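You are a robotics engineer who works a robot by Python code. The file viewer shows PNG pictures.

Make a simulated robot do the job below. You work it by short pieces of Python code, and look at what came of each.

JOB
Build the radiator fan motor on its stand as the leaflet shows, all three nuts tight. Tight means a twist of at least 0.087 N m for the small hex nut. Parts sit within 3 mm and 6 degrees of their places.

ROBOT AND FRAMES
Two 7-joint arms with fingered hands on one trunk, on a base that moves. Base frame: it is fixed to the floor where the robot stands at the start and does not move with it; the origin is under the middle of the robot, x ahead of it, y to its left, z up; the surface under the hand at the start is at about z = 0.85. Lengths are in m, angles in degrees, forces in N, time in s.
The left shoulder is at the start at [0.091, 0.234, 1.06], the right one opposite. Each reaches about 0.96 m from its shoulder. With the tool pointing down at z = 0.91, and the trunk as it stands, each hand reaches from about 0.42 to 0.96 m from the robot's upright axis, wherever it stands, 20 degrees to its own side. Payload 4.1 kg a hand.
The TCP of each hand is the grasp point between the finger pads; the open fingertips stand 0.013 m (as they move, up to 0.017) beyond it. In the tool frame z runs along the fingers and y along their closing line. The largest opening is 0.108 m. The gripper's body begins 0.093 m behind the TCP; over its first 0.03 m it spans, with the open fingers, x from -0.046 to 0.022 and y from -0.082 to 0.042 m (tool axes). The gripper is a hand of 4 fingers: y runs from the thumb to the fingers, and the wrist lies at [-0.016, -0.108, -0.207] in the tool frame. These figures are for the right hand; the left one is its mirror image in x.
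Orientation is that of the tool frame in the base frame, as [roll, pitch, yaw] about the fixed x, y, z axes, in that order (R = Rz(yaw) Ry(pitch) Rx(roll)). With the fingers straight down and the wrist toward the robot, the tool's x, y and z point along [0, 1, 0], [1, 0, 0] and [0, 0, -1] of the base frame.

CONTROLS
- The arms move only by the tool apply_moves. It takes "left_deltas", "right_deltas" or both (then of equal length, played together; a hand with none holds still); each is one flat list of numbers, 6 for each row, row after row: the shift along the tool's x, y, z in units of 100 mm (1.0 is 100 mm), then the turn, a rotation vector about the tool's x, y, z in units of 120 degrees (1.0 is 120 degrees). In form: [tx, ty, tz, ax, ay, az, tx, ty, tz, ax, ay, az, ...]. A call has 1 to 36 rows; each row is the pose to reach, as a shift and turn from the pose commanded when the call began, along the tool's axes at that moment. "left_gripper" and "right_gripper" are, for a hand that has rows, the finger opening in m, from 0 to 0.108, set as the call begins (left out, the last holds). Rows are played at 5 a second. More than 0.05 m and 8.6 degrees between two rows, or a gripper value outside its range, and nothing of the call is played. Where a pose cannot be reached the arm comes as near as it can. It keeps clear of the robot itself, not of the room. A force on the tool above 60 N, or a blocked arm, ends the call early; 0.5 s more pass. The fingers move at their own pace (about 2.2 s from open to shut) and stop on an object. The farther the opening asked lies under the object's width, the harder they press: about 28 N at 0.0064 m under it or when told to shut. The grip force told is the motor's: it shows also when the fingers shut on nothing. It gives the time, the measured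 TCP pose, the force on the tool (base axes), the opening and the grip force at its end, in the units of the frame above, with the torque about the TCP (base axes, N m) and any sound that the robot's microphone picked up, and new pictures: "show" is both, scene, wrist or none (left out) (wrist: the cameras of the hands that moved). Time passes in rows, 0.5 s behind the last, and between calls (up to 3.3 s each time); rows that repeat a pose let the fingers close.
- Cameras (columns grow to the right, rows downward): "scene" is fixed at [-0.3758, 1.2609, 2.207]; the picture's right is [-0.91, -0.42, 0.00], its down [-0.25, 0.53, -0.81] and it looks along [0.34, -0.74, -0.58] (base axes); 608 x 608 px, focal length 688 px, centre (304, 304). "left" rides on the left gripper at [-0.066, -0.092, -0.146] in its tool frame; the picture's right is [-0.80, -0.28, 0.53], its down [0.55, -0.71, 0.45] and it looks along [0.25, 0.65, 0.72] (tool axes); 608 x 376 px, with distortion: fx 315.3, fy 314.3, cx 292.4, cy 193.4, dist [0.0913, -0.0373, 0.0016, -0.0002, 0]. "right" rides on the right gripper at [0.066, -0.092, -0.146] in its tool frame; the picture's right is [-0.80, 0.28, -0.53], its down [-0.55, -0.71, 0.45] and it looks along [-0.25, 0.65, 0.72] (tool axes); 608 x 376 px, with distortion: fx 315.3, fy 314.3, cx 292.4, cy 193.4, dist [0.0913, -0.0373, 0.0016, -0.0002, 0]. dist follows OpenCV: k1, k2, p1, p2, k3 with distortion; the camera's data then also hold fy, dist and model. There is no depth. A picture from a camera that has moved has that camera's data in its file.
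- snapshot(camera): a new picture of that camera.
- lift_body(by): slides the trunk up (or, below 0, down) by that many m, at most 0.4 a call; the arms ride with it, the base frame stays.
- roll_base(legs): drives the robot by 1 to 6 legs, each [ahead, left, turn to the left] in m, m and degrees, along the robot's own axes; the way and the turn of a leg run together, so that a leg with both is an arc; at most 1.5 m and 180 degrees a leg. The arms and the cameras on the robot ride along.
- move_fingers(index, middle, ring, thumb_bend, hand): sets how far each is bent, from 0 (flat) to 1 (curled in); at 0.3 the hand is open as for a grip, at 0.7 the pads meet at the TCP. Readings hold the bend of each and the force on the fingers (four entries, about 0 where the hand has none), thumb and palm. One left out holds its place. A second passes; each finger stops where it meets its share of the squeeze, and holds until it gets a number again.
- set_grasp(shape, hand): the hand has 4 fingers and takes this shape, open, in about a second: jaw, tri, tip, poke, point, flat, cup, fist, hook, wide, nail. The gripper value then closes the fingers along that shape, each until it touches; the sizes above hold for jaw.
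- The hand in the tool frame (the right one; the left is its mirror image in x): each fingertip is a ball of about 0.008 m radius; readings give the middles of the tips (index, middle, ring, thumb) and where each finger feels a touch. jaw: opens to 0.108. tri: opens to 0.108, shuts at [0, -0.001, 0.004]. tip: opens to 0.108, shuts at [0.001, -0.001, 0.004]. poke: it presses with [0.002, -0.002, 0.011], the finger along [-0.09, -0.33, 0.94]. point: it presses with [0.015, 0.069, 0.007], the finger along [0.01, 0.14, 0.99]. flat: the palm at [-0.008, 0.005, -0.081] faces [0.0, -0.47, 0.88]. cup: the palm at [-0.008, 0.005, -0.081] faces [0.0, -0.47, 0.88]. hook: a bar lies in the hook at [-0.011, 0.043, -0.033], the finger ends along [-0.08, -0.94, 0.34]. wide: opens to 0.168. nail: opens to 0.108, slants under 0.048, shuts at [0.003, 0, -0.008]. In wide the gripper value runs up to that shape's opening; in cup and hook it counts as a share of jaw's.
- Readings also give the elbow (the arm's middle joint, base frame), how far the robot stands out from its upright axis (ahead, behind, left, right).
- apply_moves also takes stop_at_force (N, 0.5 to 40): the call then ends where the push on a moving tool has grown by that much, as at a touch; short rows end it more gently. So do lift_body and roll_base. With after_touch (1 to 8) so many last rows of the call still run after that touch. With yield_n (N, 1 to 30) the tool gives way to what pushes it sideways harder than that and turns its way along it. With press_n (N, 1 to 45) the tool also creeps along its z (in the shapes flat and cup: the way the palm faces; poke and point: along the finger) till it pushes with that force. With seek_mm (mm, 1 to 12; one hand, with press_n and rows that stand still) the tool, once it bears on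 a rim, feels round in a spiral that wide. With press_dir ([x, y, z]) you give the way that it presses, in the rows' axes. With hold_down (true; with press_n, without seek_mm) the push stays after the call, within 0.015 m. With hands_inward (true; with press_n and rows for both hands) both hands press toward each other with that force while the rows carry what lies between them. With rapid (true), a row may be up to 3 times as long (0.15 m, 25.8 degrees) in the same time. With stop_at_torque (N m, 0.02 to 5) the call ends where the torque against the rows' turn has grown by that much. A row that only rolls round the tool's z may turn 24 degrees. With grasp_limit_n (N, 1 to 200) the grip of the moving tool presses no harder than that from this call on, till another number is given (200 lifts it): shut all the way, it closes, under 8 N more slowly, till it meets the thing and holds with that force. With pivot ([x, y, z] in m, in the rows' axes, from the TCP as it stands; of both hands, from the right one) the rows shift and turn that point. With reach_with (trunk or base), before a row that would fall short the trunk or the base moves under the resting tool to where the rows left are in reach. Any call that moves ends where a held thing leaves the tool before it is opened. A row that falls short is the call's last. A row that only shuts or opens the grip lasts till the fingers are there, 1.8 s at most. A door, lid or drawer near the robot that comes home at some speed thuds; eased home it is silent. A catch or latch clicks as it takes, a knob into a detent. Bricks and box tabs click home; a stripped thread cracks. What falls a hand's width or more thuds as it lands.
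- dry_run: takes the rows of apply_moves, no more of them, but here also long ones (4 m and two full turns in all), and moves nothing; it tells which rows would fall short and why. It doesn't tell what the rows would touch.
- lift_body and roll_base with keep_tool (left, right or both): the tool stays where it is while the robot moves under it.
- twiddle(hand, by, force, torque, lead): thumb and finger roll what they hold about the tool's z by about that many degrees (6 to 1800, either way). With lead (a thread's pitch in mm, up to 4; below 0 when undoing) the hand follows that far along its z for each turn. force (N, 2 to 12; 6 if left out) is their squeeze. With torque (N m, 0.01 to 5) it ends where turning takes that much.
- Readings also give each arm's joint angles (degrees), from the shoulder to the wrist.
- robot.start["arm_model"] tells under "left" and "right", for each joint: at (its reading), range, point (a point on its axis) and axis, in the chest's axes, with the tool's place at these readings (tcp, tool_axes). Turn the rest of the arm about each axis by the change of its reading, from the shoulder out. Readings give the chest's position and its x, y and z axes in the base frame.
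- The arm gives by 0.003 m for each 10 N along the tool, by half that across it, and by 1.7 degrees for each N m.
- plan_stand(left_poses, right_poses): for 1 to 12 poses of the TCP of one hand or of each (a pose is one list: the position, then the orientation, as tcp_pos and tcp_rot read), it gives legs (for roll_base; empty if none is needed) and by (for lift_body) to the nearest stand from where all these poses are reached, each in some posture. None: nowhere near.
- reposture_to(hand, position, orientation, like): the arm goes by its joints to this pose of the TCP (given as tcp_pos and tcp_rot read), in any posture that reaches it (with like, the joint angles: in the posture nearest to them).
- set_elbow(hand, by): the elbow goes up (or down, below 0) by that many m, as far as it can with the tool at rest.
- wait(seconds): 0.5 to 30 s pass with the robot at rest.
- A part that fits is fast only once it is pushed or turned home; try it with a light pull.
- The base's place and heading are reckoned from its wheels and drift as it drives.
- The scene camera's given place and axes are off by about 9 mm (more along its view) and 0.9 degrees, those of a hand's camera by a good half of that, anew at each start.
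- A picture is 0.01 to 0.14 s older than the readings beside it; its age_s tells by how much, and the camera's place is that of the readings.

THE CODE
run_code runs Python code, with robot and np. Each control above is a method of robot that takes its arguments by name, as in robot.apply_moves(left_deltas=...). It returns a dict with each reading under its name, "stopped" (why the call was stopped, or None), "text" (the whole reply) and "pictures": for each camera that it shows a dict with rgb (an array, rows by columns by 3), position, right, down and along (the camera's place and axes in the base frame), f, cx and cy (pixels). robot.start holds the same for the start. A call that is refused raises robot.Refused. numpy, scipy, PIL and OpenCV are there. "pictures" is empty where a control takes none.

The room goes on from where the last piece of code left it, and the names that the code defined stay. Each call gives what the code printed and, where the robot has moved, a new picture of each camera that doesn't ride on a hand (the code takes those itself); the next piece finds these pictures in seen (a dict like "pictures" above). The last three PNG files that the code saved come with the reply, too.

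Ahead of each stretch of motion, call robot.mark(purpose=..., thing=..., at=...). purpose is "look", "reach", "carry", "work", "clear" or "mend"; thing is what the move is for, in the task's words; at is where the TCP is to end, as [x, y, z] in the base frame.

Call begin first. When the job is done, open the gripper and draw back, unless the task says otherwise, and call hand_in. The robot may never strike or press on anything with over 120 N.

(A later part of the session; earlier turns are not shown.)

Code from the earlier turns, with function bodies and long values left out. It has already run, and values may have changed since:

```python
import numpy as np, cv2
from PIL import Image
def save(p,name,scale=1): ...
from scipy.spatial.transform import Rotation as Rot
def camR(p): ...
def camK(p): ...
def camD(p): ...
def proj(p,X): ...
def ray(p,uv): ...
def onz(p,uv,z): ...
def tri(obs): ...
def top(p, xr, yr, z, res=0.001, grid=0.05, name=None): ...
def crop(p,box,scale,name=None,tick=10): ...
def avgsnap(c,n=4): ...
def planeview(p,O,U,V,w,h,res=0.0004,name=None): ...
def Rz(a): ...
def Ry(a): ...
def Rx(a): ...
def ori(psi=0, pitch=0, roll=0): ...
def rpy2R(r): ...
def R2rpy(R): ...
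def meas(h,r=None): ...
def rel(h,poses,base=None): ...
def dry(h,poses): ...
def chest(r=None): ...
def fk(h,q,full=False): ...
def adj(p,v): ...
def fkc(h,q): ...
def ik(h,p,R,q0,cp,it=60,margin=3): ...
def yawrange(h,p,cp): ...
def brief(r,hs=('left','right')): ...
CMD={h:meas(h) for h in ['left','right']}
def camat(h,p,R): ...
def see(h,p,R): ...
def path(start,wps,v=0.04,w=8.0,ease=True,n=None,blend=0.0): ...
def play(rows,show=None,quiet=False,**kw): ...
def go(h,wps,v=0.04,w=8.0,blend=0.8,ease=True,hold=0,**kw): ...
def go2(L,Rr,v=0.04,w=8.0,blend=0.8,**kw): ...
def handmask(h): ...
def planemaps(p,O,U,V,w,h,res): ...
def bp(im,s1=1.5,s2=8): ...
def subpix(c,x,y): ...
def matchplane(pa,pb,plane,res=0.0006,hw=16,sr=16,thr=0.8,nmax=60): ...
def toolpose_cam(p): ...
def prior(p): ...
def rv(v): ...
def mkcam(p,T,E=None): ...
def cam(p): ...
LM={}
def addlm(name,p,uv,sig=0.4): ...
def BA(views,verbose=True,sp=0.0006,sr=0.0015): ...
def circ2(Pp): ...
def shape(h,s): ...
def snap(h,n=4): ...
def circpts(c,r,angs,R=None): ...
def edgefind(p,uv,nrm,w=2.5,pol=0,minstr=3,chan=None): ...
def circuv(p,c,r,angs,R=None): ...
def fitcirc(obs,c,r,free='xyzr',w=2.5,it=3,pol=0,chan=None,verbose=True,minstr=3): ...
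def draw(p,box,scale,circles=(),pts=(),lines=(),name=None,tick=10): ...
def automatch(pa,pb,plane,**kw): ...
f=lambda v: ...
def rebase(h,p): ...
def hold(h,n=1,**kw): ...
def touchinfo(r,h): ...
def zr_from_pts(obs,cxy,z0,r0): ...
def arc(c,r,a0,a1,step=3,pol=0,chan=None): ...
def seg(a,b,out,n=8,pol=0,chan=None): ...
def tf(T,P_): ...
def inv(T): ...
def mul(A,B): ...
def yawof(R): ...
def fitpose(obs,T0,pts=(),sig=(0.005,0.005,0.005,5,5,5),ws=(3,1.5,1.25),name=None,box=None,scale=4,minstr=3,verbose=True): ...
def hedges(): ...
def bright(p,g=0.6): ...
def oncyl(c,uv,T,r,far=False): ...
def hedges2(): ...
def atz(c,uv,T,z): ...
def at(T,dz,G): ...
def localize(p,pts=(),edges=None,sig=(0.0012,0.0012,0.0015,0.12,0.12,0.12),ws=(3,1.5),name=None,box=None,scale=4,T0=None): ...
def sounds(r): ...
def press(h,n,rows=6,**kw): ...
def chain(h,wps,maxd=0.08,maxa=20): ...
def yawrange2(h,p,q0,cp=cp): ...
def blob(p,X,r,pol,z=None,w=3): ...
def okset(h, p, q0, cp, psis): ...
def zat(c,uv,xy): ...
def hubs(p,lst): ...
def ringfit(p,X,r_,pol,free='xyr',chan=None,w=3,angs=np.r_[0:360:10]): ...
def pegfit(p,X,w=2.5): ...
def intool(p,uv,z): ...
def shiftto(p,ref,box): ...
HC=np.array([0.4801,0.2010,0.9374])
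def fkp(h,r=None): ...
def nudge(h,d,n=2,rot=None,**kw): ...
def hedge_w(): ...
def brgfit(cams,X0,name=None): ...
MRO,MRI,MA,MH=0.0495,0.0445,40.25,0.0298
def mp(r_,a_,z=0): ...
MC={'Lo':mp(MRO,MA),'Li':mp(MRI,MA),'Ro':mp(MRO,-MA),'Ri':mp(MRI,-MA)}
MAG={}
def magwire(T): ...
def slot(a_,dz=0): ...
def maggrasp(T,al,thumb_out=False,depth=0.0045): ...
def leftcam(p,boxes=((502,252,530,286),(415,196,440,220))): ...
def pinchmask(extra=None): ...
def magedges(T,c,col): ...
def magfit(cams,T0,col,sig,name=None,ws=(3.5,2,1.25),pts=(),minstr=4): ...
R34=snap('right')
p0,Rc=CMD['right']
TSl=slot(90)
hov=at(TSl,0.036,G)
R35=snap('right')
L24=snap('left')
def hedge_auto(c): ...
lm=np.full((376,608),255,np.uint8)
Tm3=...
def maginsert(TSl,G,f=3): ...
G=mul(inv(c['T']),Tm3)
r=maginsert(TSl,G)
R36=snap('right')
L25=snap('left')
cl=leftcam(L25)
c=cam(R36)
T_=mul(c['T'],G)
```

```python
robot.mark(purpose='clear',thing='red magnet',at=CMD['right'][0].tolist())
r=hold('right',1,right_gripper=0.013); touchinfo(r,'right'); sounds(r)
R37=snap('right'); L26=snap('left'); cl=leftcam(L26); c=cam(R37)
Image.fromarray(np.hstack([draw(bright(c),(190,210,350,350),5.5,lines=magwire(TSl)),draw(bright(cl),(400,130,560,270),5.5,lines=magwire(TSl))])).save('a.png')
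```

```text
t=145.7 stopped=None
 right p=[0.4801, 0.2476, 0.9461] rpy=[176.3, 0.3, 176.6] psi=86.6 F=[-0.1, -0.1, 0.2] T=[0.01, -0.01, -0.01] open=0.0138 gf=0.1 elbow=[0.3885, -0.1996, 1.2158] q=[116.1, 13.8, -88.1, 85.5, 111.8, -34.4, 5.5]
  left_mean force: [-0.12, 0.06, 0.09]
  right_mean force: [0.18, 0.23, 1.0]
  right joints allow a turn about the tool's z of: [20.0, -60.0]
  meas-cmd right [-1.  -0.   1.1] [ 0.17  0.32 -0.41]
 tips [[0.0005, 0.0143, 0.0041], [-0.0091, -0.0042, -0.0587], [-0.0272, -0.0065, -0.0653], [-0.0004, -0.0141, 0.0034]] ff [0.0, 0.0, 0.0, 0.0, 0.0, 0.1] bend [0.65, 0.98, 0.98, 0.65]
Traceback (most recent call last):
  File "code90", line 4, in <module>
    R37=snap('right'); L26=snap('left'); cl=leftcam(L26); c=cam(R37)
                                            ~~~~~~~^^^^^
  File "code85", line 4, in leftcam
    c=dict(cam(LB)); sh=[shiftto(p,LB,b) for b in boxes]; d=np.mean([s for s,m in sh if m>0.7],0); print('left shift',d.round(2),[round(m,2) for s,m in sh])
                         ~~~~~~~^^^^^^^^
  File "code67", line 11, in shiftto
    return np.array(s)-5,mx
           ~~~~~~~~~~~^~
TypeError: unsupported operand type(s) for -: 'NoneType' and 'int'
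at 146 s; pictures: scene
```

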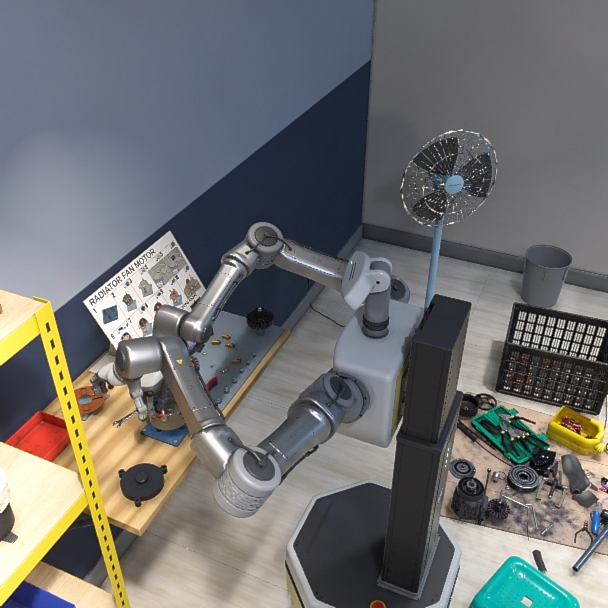

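```python
def shiftto(p,ref,box):
    g=lambda q:bp(cv2.cvtColor(q['rgb'],cv2.COLOR_RGB2GRAY).astype(np.float32),0.7,5)
    x0,y0,x1,y1=box; c=cv2.matchTemplate(g(p)[max(y0-5,0):y1+5,x0-5:x1+5],g(ref)[y0:y1,x0:x1],cv2.TM_CCOEFF_NORMED); _,mx,_,loc=cv2.minMaxLoc(c); s=subpix(c,*loc)
    return (np.zeros(2),0) if s is None else (np.array(s)-5,mx)
cl=leftcam(L26); c=cam(R37)
Image.fromarray(np.hstack([draw(bright(c),(190,210,350,350),5.5,lines=magwire(TSl)),draw(bright(cl),(400,130,560,270),5.5,lines=magwire(TSl))])).save('a.png')
```

```text
left shift [1.02 0.05] [0.99, 0]
at 146 s; pictures: a.png
```

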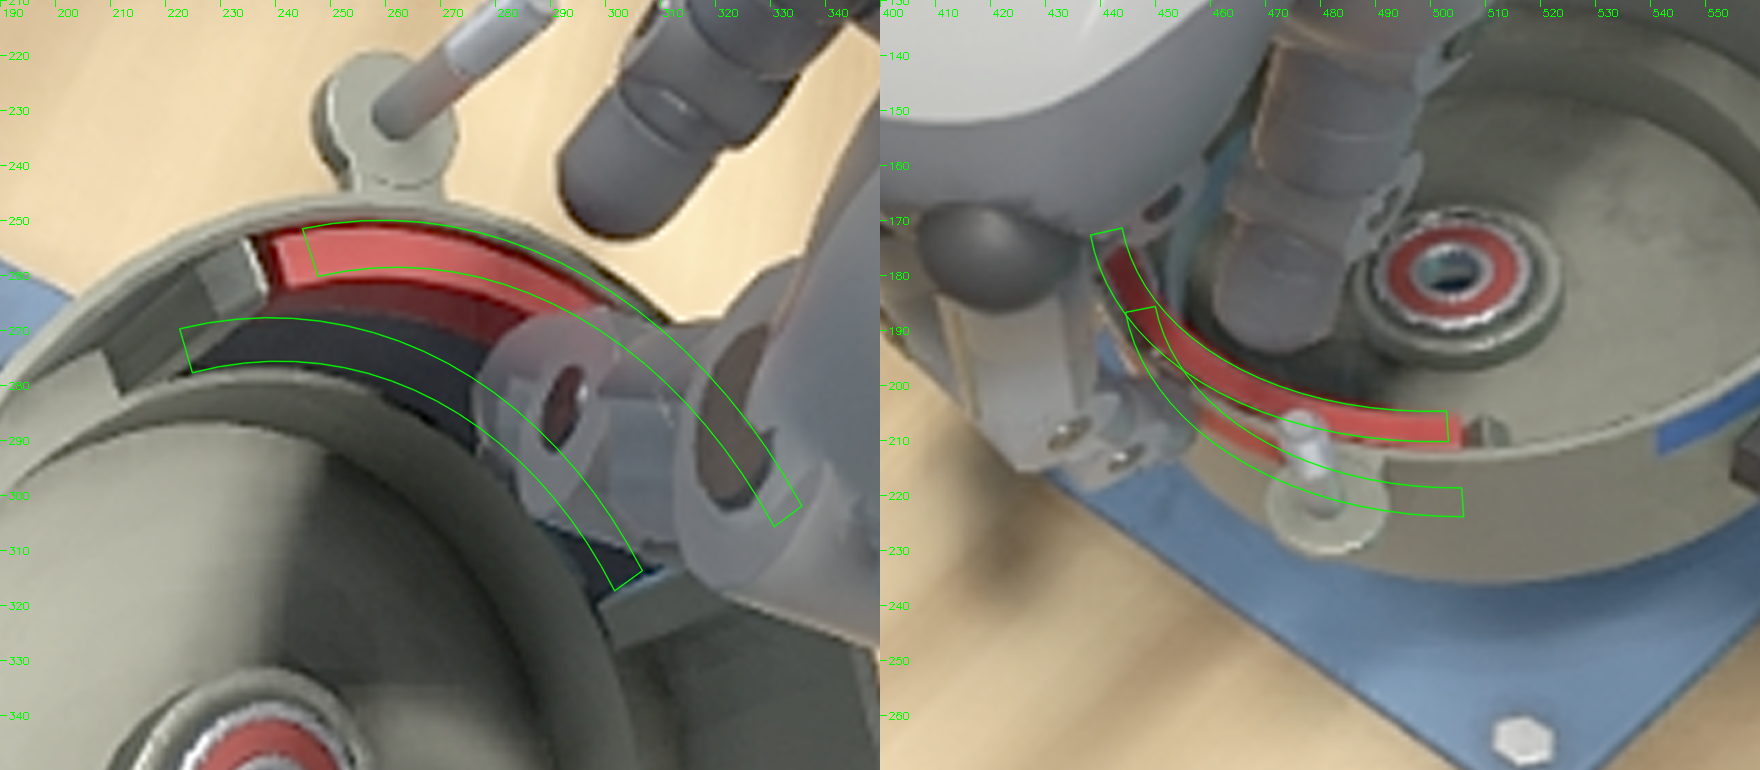

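```python
print(MA,MRO,MRI,MH)
pr=snap('right'); pl=snap('left')
ps=robot.snapshot(camera='scene')['pictures']['scene']
Image.fromarray(np.vstack([pr['rgb'],pl['rgb']])).resize((1216,1504),Image.LANCZOS).save('a.png')
Image.fromarray(ps['rgb']).resize((1216,1216),Image.LANCZOS).save('b.png')
```

```text
40.25 0.0495 0.0445 0.0298
at 146 s; pictures: a.png, b.png
```

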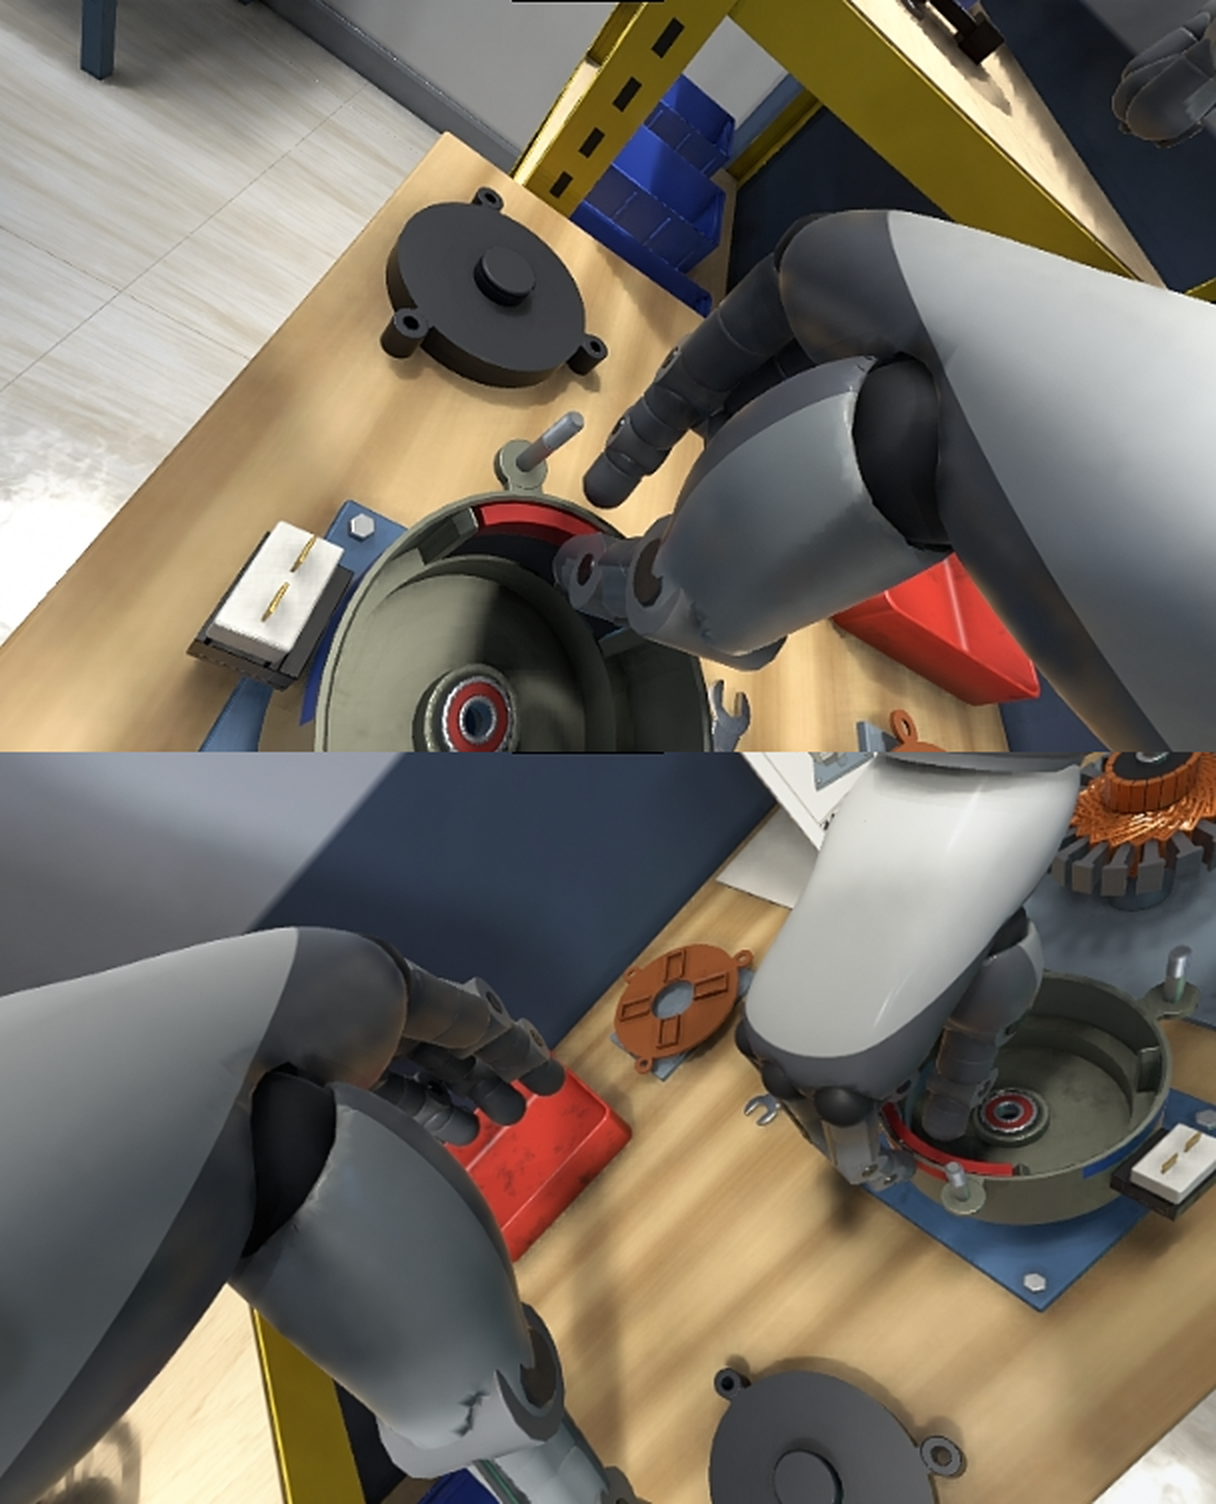

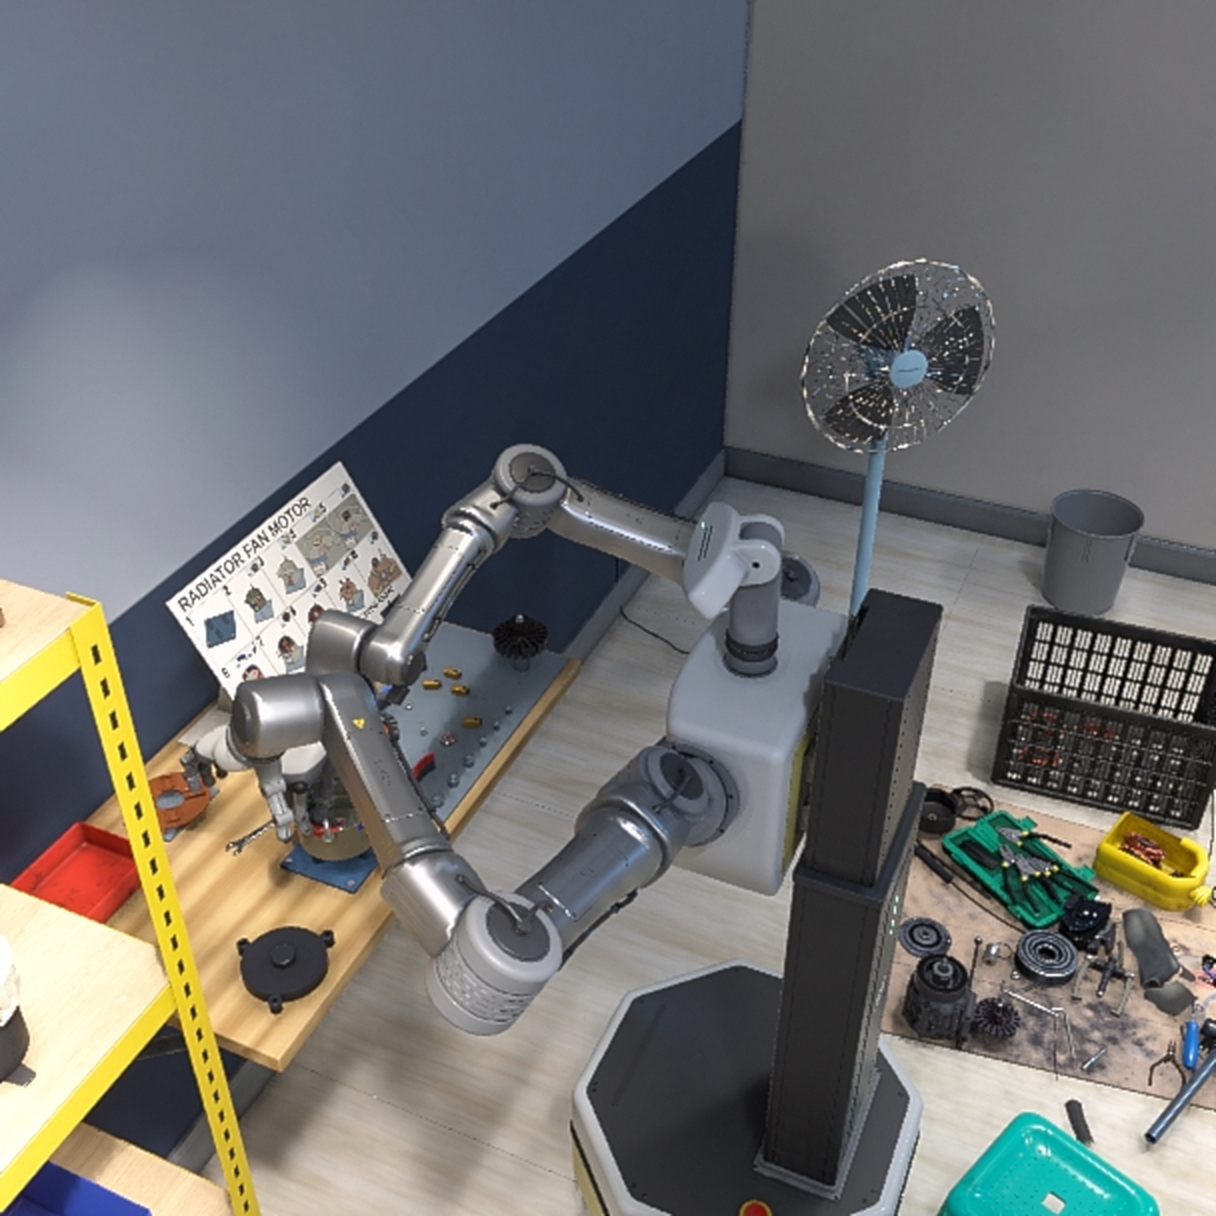

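```python
P,Rr=maggrasp(MAG['BB'],17,depth=0.0058); print(P.round(4))
p0,R_=CMD['right']
robot.mark(purpose='clear',thing='red magnet',at=[float(p0[0]),float(p0[1]),0.995])
wps=[(p0+[0,0,0.025],R_),(np.r_[p0[0]+0.003,p0[1]-0.012,0.998],ori(82)),(np.array([0.555,0.0,0.998]),ori(38)),(P+[0,0.012,0.07],ori(20)),(P+[0,0,0.032],Rr)]
print(chain('right',wps))
robot.mark(purpose='reach',thing='blue magnet',at=P.tolist())
r=go('right',wps,right_gripper=0.02)
p=snap('right'); c=cam(p); c['emask']=pinchmask()
Tm=magfit([c],MAG['BB'],'b',(0.003,0.003,0.0005,0.1,0.1,2),'a.png'); print((Tm[0]-MAG['BB'][0])*1000)
save(p,'b.png',2)
```

```text
[ 0.5803 -0.1372  0.8835]
every row is in reach
t=149.0 stopped=None
 right p=[0.5779, -0.1382, 0.9184] rpy=[-179.9, -0.1, 106.0] psi=16.0 F=[0.9, 0.2, 0.5] T=[-0.01, 0.01, 0.0] open=0.0217 gf=0.1 elbow=[0.3266, -0.4443, 1.2972] q=[124.5, 52.9, -124.5, 124.2, 59.8, -39.1, 96.8]
  right joints allow a turn about the tool's z of: [150.0, -30.0]
  meas-cmd right [-2.4 -1.   2.9] [ 0.07  0.12 -0.35]
pose [ 0.5327 -0.1505  0.8865] yaw -0.49 zaxis [-0.13  0.07] n 67 med px 0.12 sd [0.17 0.12 0.33] [0.09 0.09 0.15]
[-1.42596073 -0.23454785  0.68031861]
at 149 s; pictures: scene, a.png, b.png
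```

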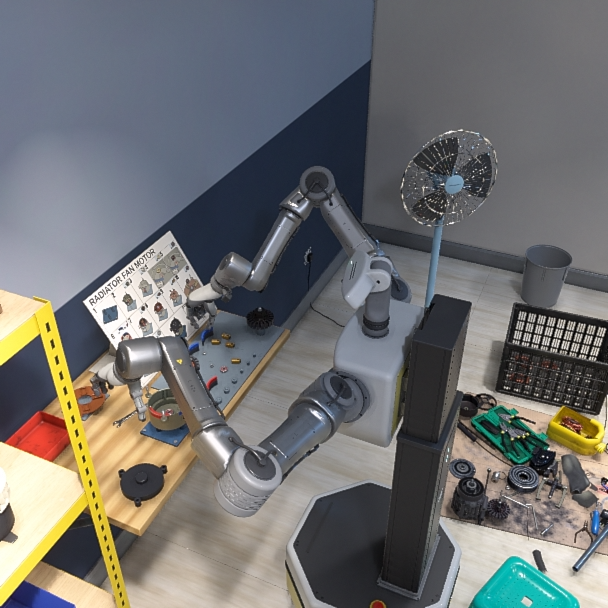

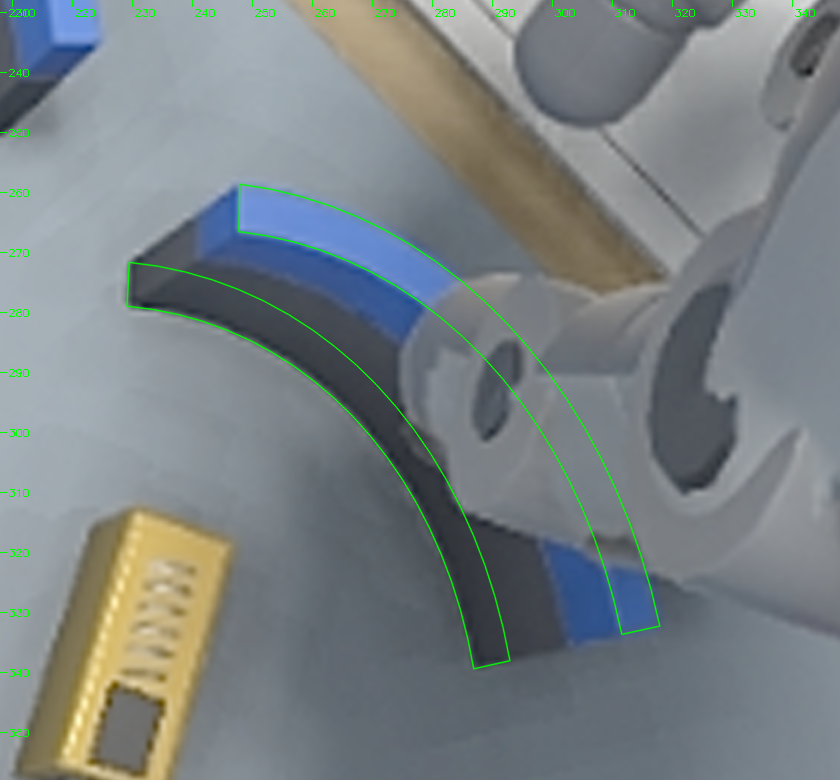

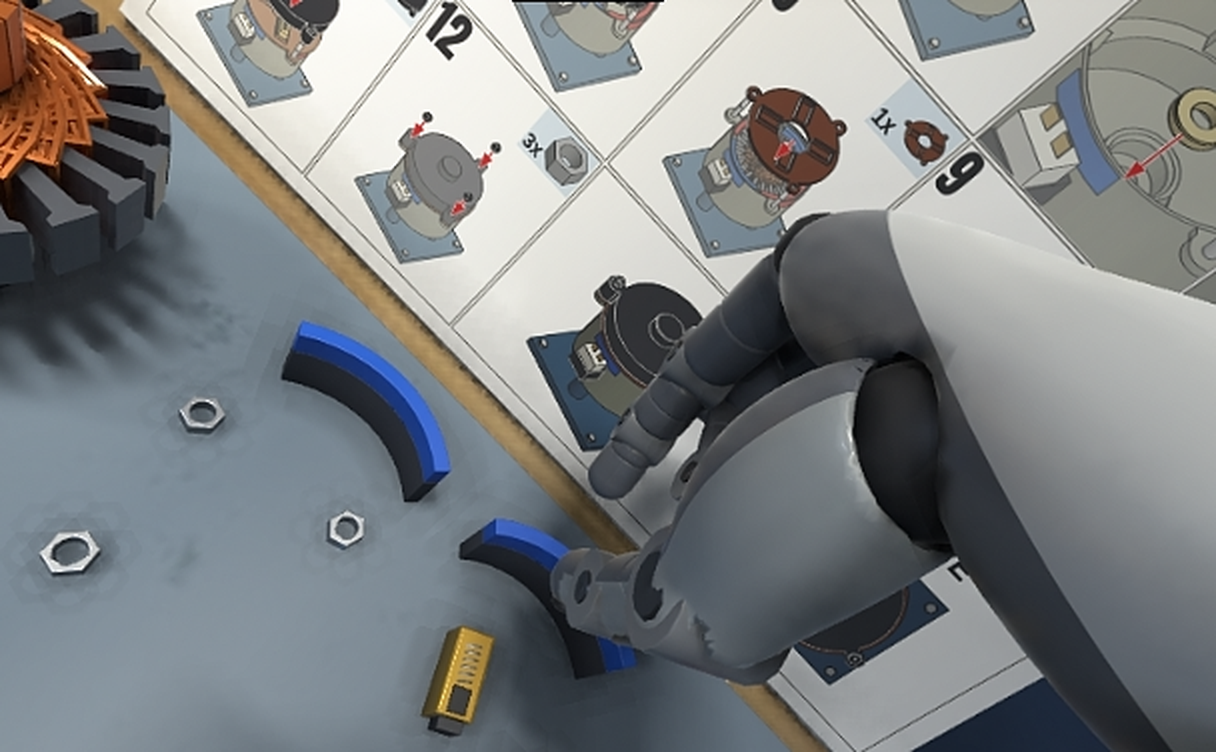

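```python
rebase('right',p)
P,Rr=maggrasp(Tm,17,depth=0.0058); print(P.round(4))
r=go('right',[(P+[0,0,0.012],Rr),(P,Rr)],v=0.012)
p=snap('right'); c=cam(p); c['emask']=pinchmask()
Tm2=magfit([c],Tm,'b',(0.003,0.003,0.002,0.1,0.1,2),'a.png')
P2,_=maggrasp(Tm2,17,depth=0.0058); print('err',((P2-c['T'][0])*1000).round(1)); touchinfo(r,'right')
```

```text
rebase right [-2.9 -1.8  2.5] [ 0.03  0.16 -0.31]
[ 0.5789 -0.1373  0.8843]
t=150.2 stopped=None
 right p=[0.5807, -0.1353, 0.8818] rpy=[-179.8, -0.2, 106.7] psi=16.7 F=[-0.5, 0.1, -1.1] T=[0.0, 0.01, 0.0] open=0.0217 gf=0.2 elbow=[0.3434, -0.4411, 1.2701] q=[119.6, 51.5, -124.2, 123.5, 53.1, -39.8, 100.4]
  right joints allow a turn about the tool's z of: [150.0, -40.0]
  meas-cmd right [ 1.8  2.  -2.5] [0.13 0.25 0.19]
pose [ 0.5335 -0.1495  0.8864] yaw -0.48 zaxis [-0.16  0.1 ] n 30 med px 0.07 sd [0.25 0.15 0.47] [0.09 0.1  0.23]
err [-1.1 -0.6  1.9]
 tips [[0.0005, 0.0179, 0.0037], [-0.009, -0.0041, -0.0508], [-0.0268, -0.0078, -0.0601], [-0.0008, -0.0174, 0.0033]] ff [0.1, 0.0, 0.0, 0.1, 0.0, 0.0] bend [0.62, 0.93, 0.95, 0.62]
at 150 s; pictures: scene, a.png
```

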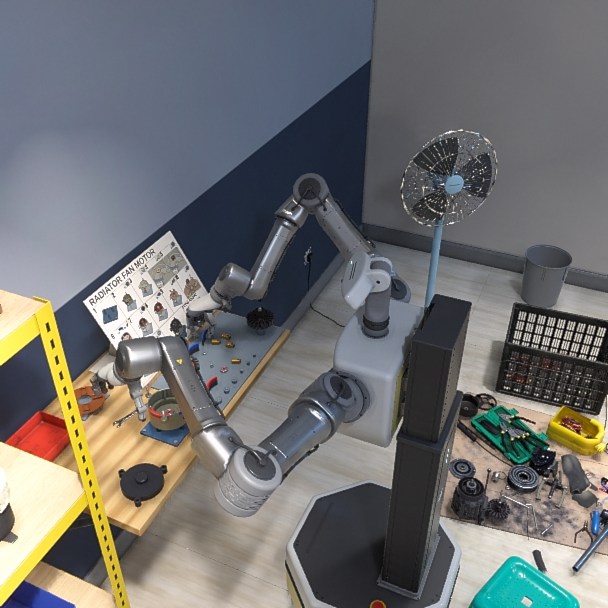

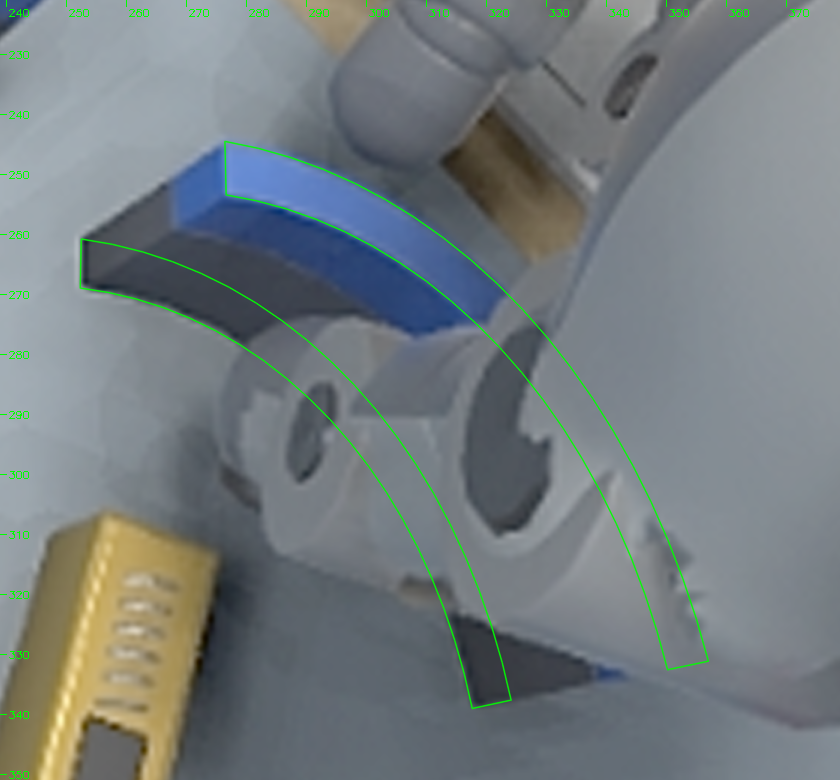

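```python
r=hold('right',1,right_gripper=0.0,grasp_limit_n=15); touchinfo(r,'right')
p=snap('right'); c=cam(p); c['emask']=pinchmask()
Tm3=magfit([c],Tm2,'b',(0.003,0.003,0.002,3,3,3),'a.png')
G=mul(inv(c['T']),Tm3); print(G[0].round(4),Rot.from_matrix(G[1]).as_euler('xyz',degrees=True).round(1))
```

```text
t=151.9 stopped=None
 right p=[0.5809, -0.1355, 0.8819] rpy=[-179.8, -0.2, 106.6] psi=16.6 F=[-0.8, 0.4, 0.5] T=[-0.01, 0.0, 0.02] open=0.0036 gf=15.0 elbow=[0.3455, -0.4444, 1.2707] q=[119.6, 51.5, -124.2, 123.5, 53.1, -39.7, 100.4]
  left_mean force: [-0.28, 0.13, 0.13]
  right_mean force: [0.01, -0.08, 0.14]
  right_touch: [[0.002, -0.0007, 0.0033], None, None, [0.0011, -0.004, 0.0029]]
  right joints allow a turn about the tool's z of: [150.0, -40.0]
  meas-cmd right [ 2.   1.8 -2.4] [0.13 0.25 0.09]
 tips [[0.0018, 0.0047, 0.0045], [-0.0086, -0.0033, -0.0567], [-0.0268, -0.0066, -0.0637], [0.0014, -0.0093, 0.0019]] ff [13.4, 0.1, 0.1, 0.0, 13.3, 0.1] bend [0.7, 0.96, 0.98, 0.67]
pose [ 0.5349 -0.1514  0.8897] yaw 2.10 zaxis [ 3.79 -1.16] n 32 med px 0.09 sd [0.39 0.19 0.51] [0.28 0.34 0.29]
[-0.0015 -0.0486 -0.0072] [-178.8   -3.5  104.5]
at 152 s; pictures: scene, a.png
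```

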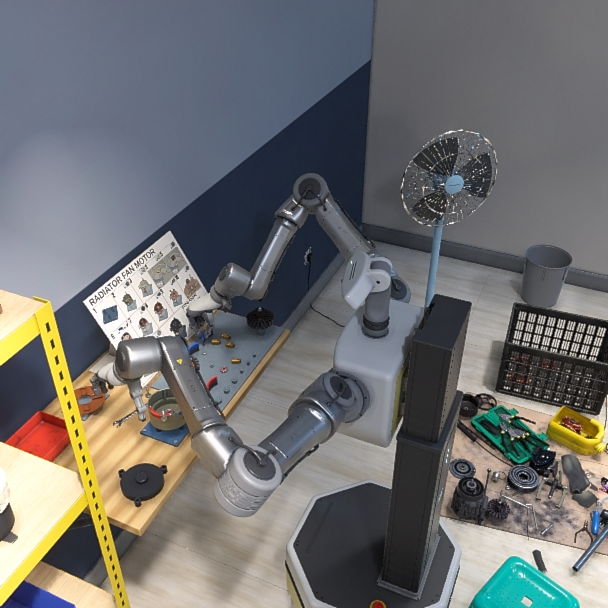

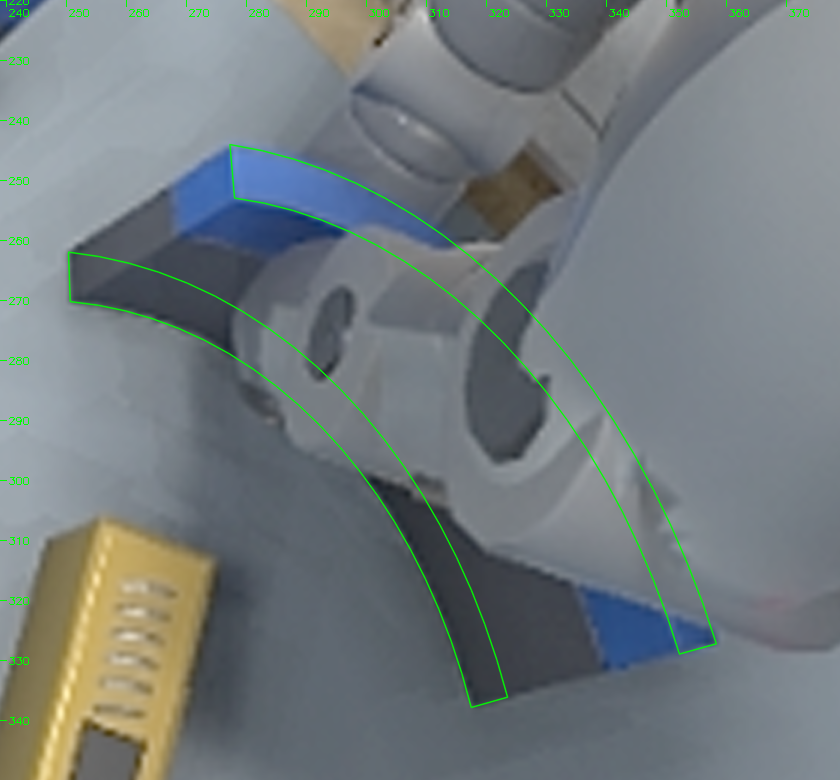

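```python
TSl=slot(0)
robot.mark(purpose='carry',thing='blue magnet',at=at(TSl,0.0105,G)[0].tolist())
p0,R_=CMD['right']
r=go('right',[(p0+[0,0,0.028],R_)],v=0.015)
p=snap('right'); c=cam(p); c['emask']=pinchmask()
Tm4=magfit([c],mul(c['T'],G),'b',(0.002,0.002,0.002,3,3,3),'a.png')
G=mul(inv(c['T']),Tm4); print(G[0].round(4),Rot.from_matrix(G[1]).as_euler('xyz',degrees=True).round(1))
```

```text
t=153.0 stopped=None
 right p=[0.5799, -0.1359, 0.9087] rpy=[-179.8, -0.2, 106.6] psi=16.6 F=[0.0, 0.2, -0.4] T=[0.02, 0.01, 0.01] open=0.0027 gf=15.4 elbow=[0.3313, -0.4405, 1.29] q=[123.1, 52.5, -124.0, 123.7, 58.7, -39.1, 96.9]
  right_touch: [[0.0015, 0.0008, 0.0042], None, None, [0.0014, -0.0037, 0.0033]]
  right joints allow a turn about the tool's z of: [150.0, -30.0]
  meas-cmd right [ 1.   1.4 -3.6] [0.13 0.25 0.09]
pose [ 0.5336 -0.1515  0.9166] yaw 2.08 zaxis [ 4.16 -1.42] n 31 med px 0.05 sd [0.38 0.2  0.53] [0.3  0.32 0.29]
[-0.0015 -0.0484 -0.0074] [-178.6   -3.9  104.5]
at 153 s; pictures: scene, a.png
```

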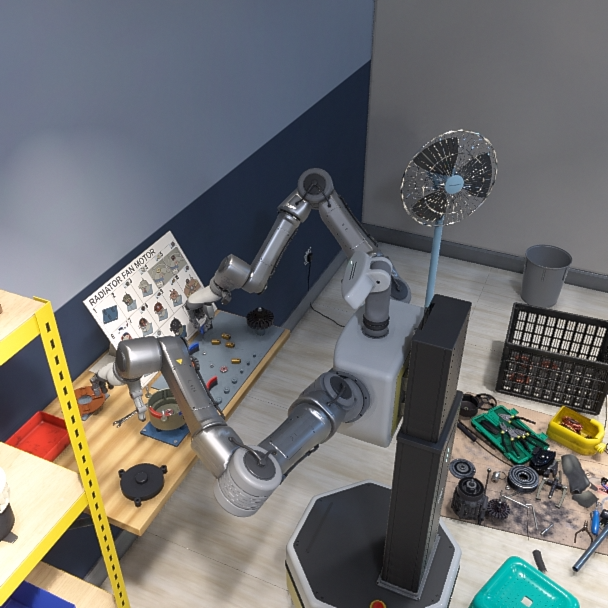

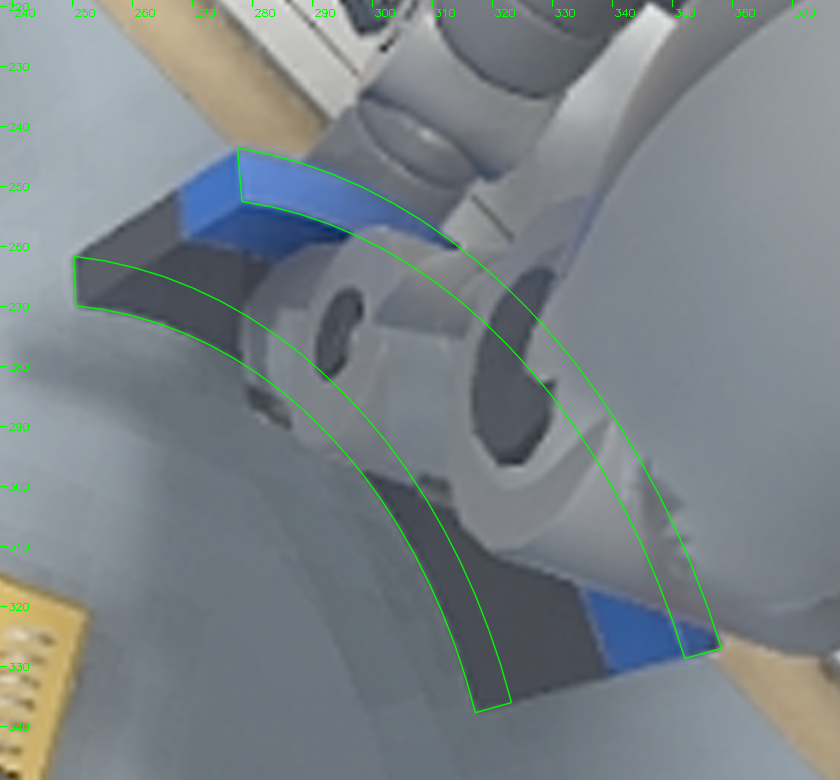

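```python
Ph,Rh=at((TSl[0]-TSl[1][:,0]*0.0015,TSl[1]),0.036,G); print(Ph.round(4),yawof(Rh))
p0,R_=CMD['right']
wps=[(np.r_[p0[0]-0.002,p0[1]+0.005,0.96],R_),(np.array([0.572,-0.07,1.008]),R_),(np.r_[Ph[0]+0.002,Ph[1]-0.03,1.008],Rh),(np.r_[Ph[:2],1.0],Rh),(Ph+[0,0,0.012],Rh)]
ps=path(CMD['right'],wps,0.04,8,blend=0.6)+[(Ph+[0,0,0.005],Rh),(Ph,Rh)]
print(dry('right',ps)[:100]); print(np.round([q[0] for q in ps],3))
r=play({'right':ps})
p=snap('right'); pl=snap('left')
c=cam(p); cl=leftcam(pl)
lmk=[LM[k]['X'] for k in ('s0','sL','sR','bFL','bFR','bBL','bBR')]
Image.fromarray(np.vstack([draw(c,(0,0,608,376),2,circles=[tuple(HC)+(0.0518,)],pts=lmk,lines=magwire(mul(c['T'],G)),tick=20),draw(cl,(0,0,608,376),2,circles=[tuple(HC)+(0.0518,)],pts=lmk,lines=magwire(mul(c['T'],G)),tick=20)])).save('a.png')
```

```text
[0.5256 0.214  0.9688] 103.90808212736897
every row is in reach
right fingertips at the last pose, as now bent (base frame): [[0.53, 0.219, 0.
[[ 0.578 -0.135  0.934]
 [ 0.576 -0.12   0.967]
 [ 0.574 -0.091  0.992]
 [ 0.569 -0.056  1.007]
 [ 0.563 -0.018  1.008]
 [ 0.556  0.021  1.008]
 [ 0.549  0.06   1.008]
 [ 0.542  0.099  1.008]
 [ 0.536  0.138  1.008]
 [ 0.529  0.177  1.007]
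 [ 0.526  0.21   0.995]
 [ 0.526  0.214  0.981]
 [ 0.526  0.214  0.974]
 [ 0.526  0.214  0.969]]
t=156.9 stopped=None
 right p=[0.5257, 0.2148, 0.9664] rpy=[176.5, 2.5, 104.4] psi=14.6 F=[-0.4, 0.0, -1.4] T=[-0.01, -0.02, 0.04] open=0.0029 gf=14.9 elbow=[0.3678, -0.1631, 1.2345] q=[121.7, 8.9, -90.8, 88.8, 76.1, -70.3, 96.8]
  right_touch: [[0.0021, 0.0011, 0.0042], None, None, [0.0013, -0.0033, 0.0034]]
  right joints allow a turn about the tool's z of: [20.0, -120.0]
  meas-cmd right [ 0.1  0.8 -2.4] [-0.11 -0.15  0.5 ]
left shift [ 0.94 -0.01] [0.94, 0.96]
at 157 s; pictures: scene, a.png
```

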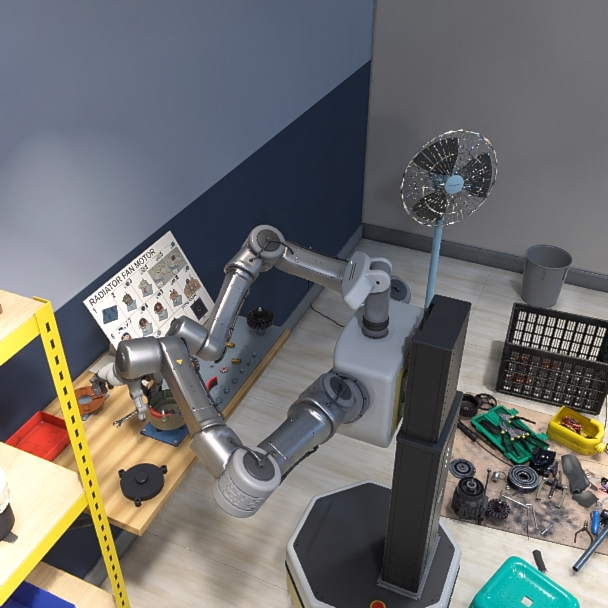

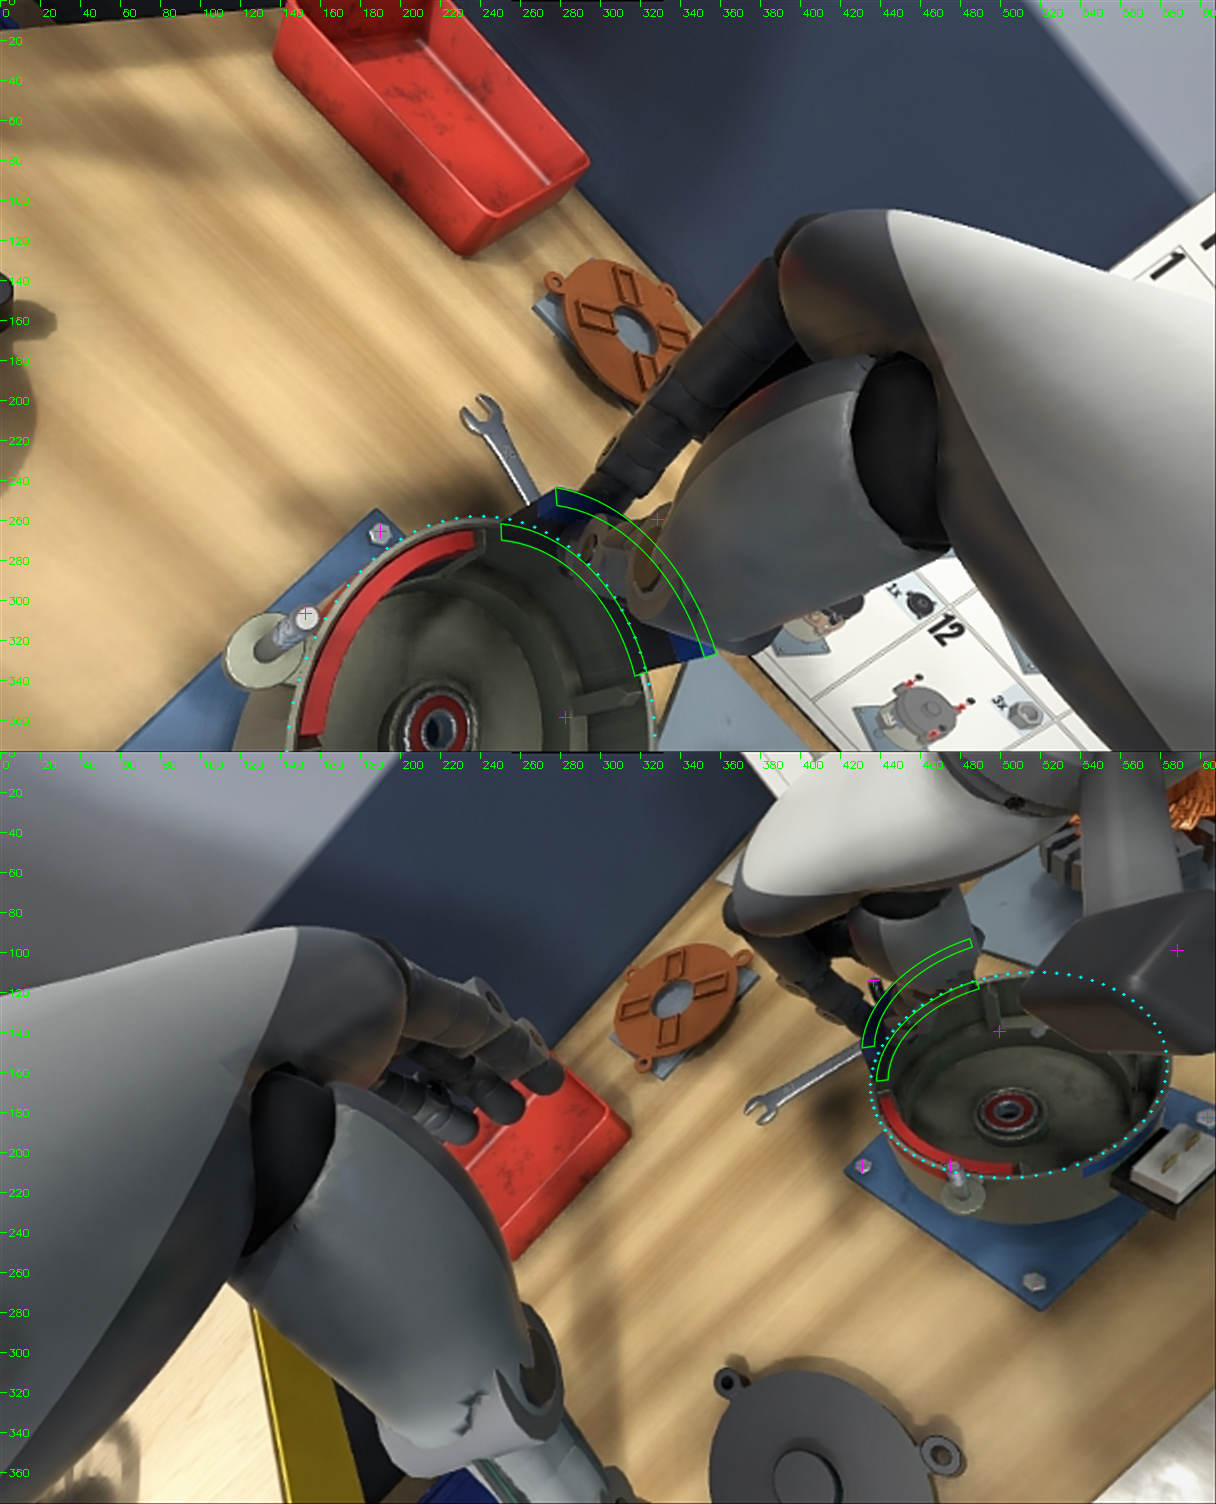

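```python
Image.fromarray(np.hstack([crop(p,(130,285,180,335),10),crop(p,(165,240,215,290),10)])).save('a.png')
Image.fromarray(np.hstack([crop(bright(p,0.45),(220,220,380,376),5),crop(bright(pl,0.45),(400,60,560,216),5)])).save('b.png')
```

```text
at 157 s; pictures: a.png, b.png
```

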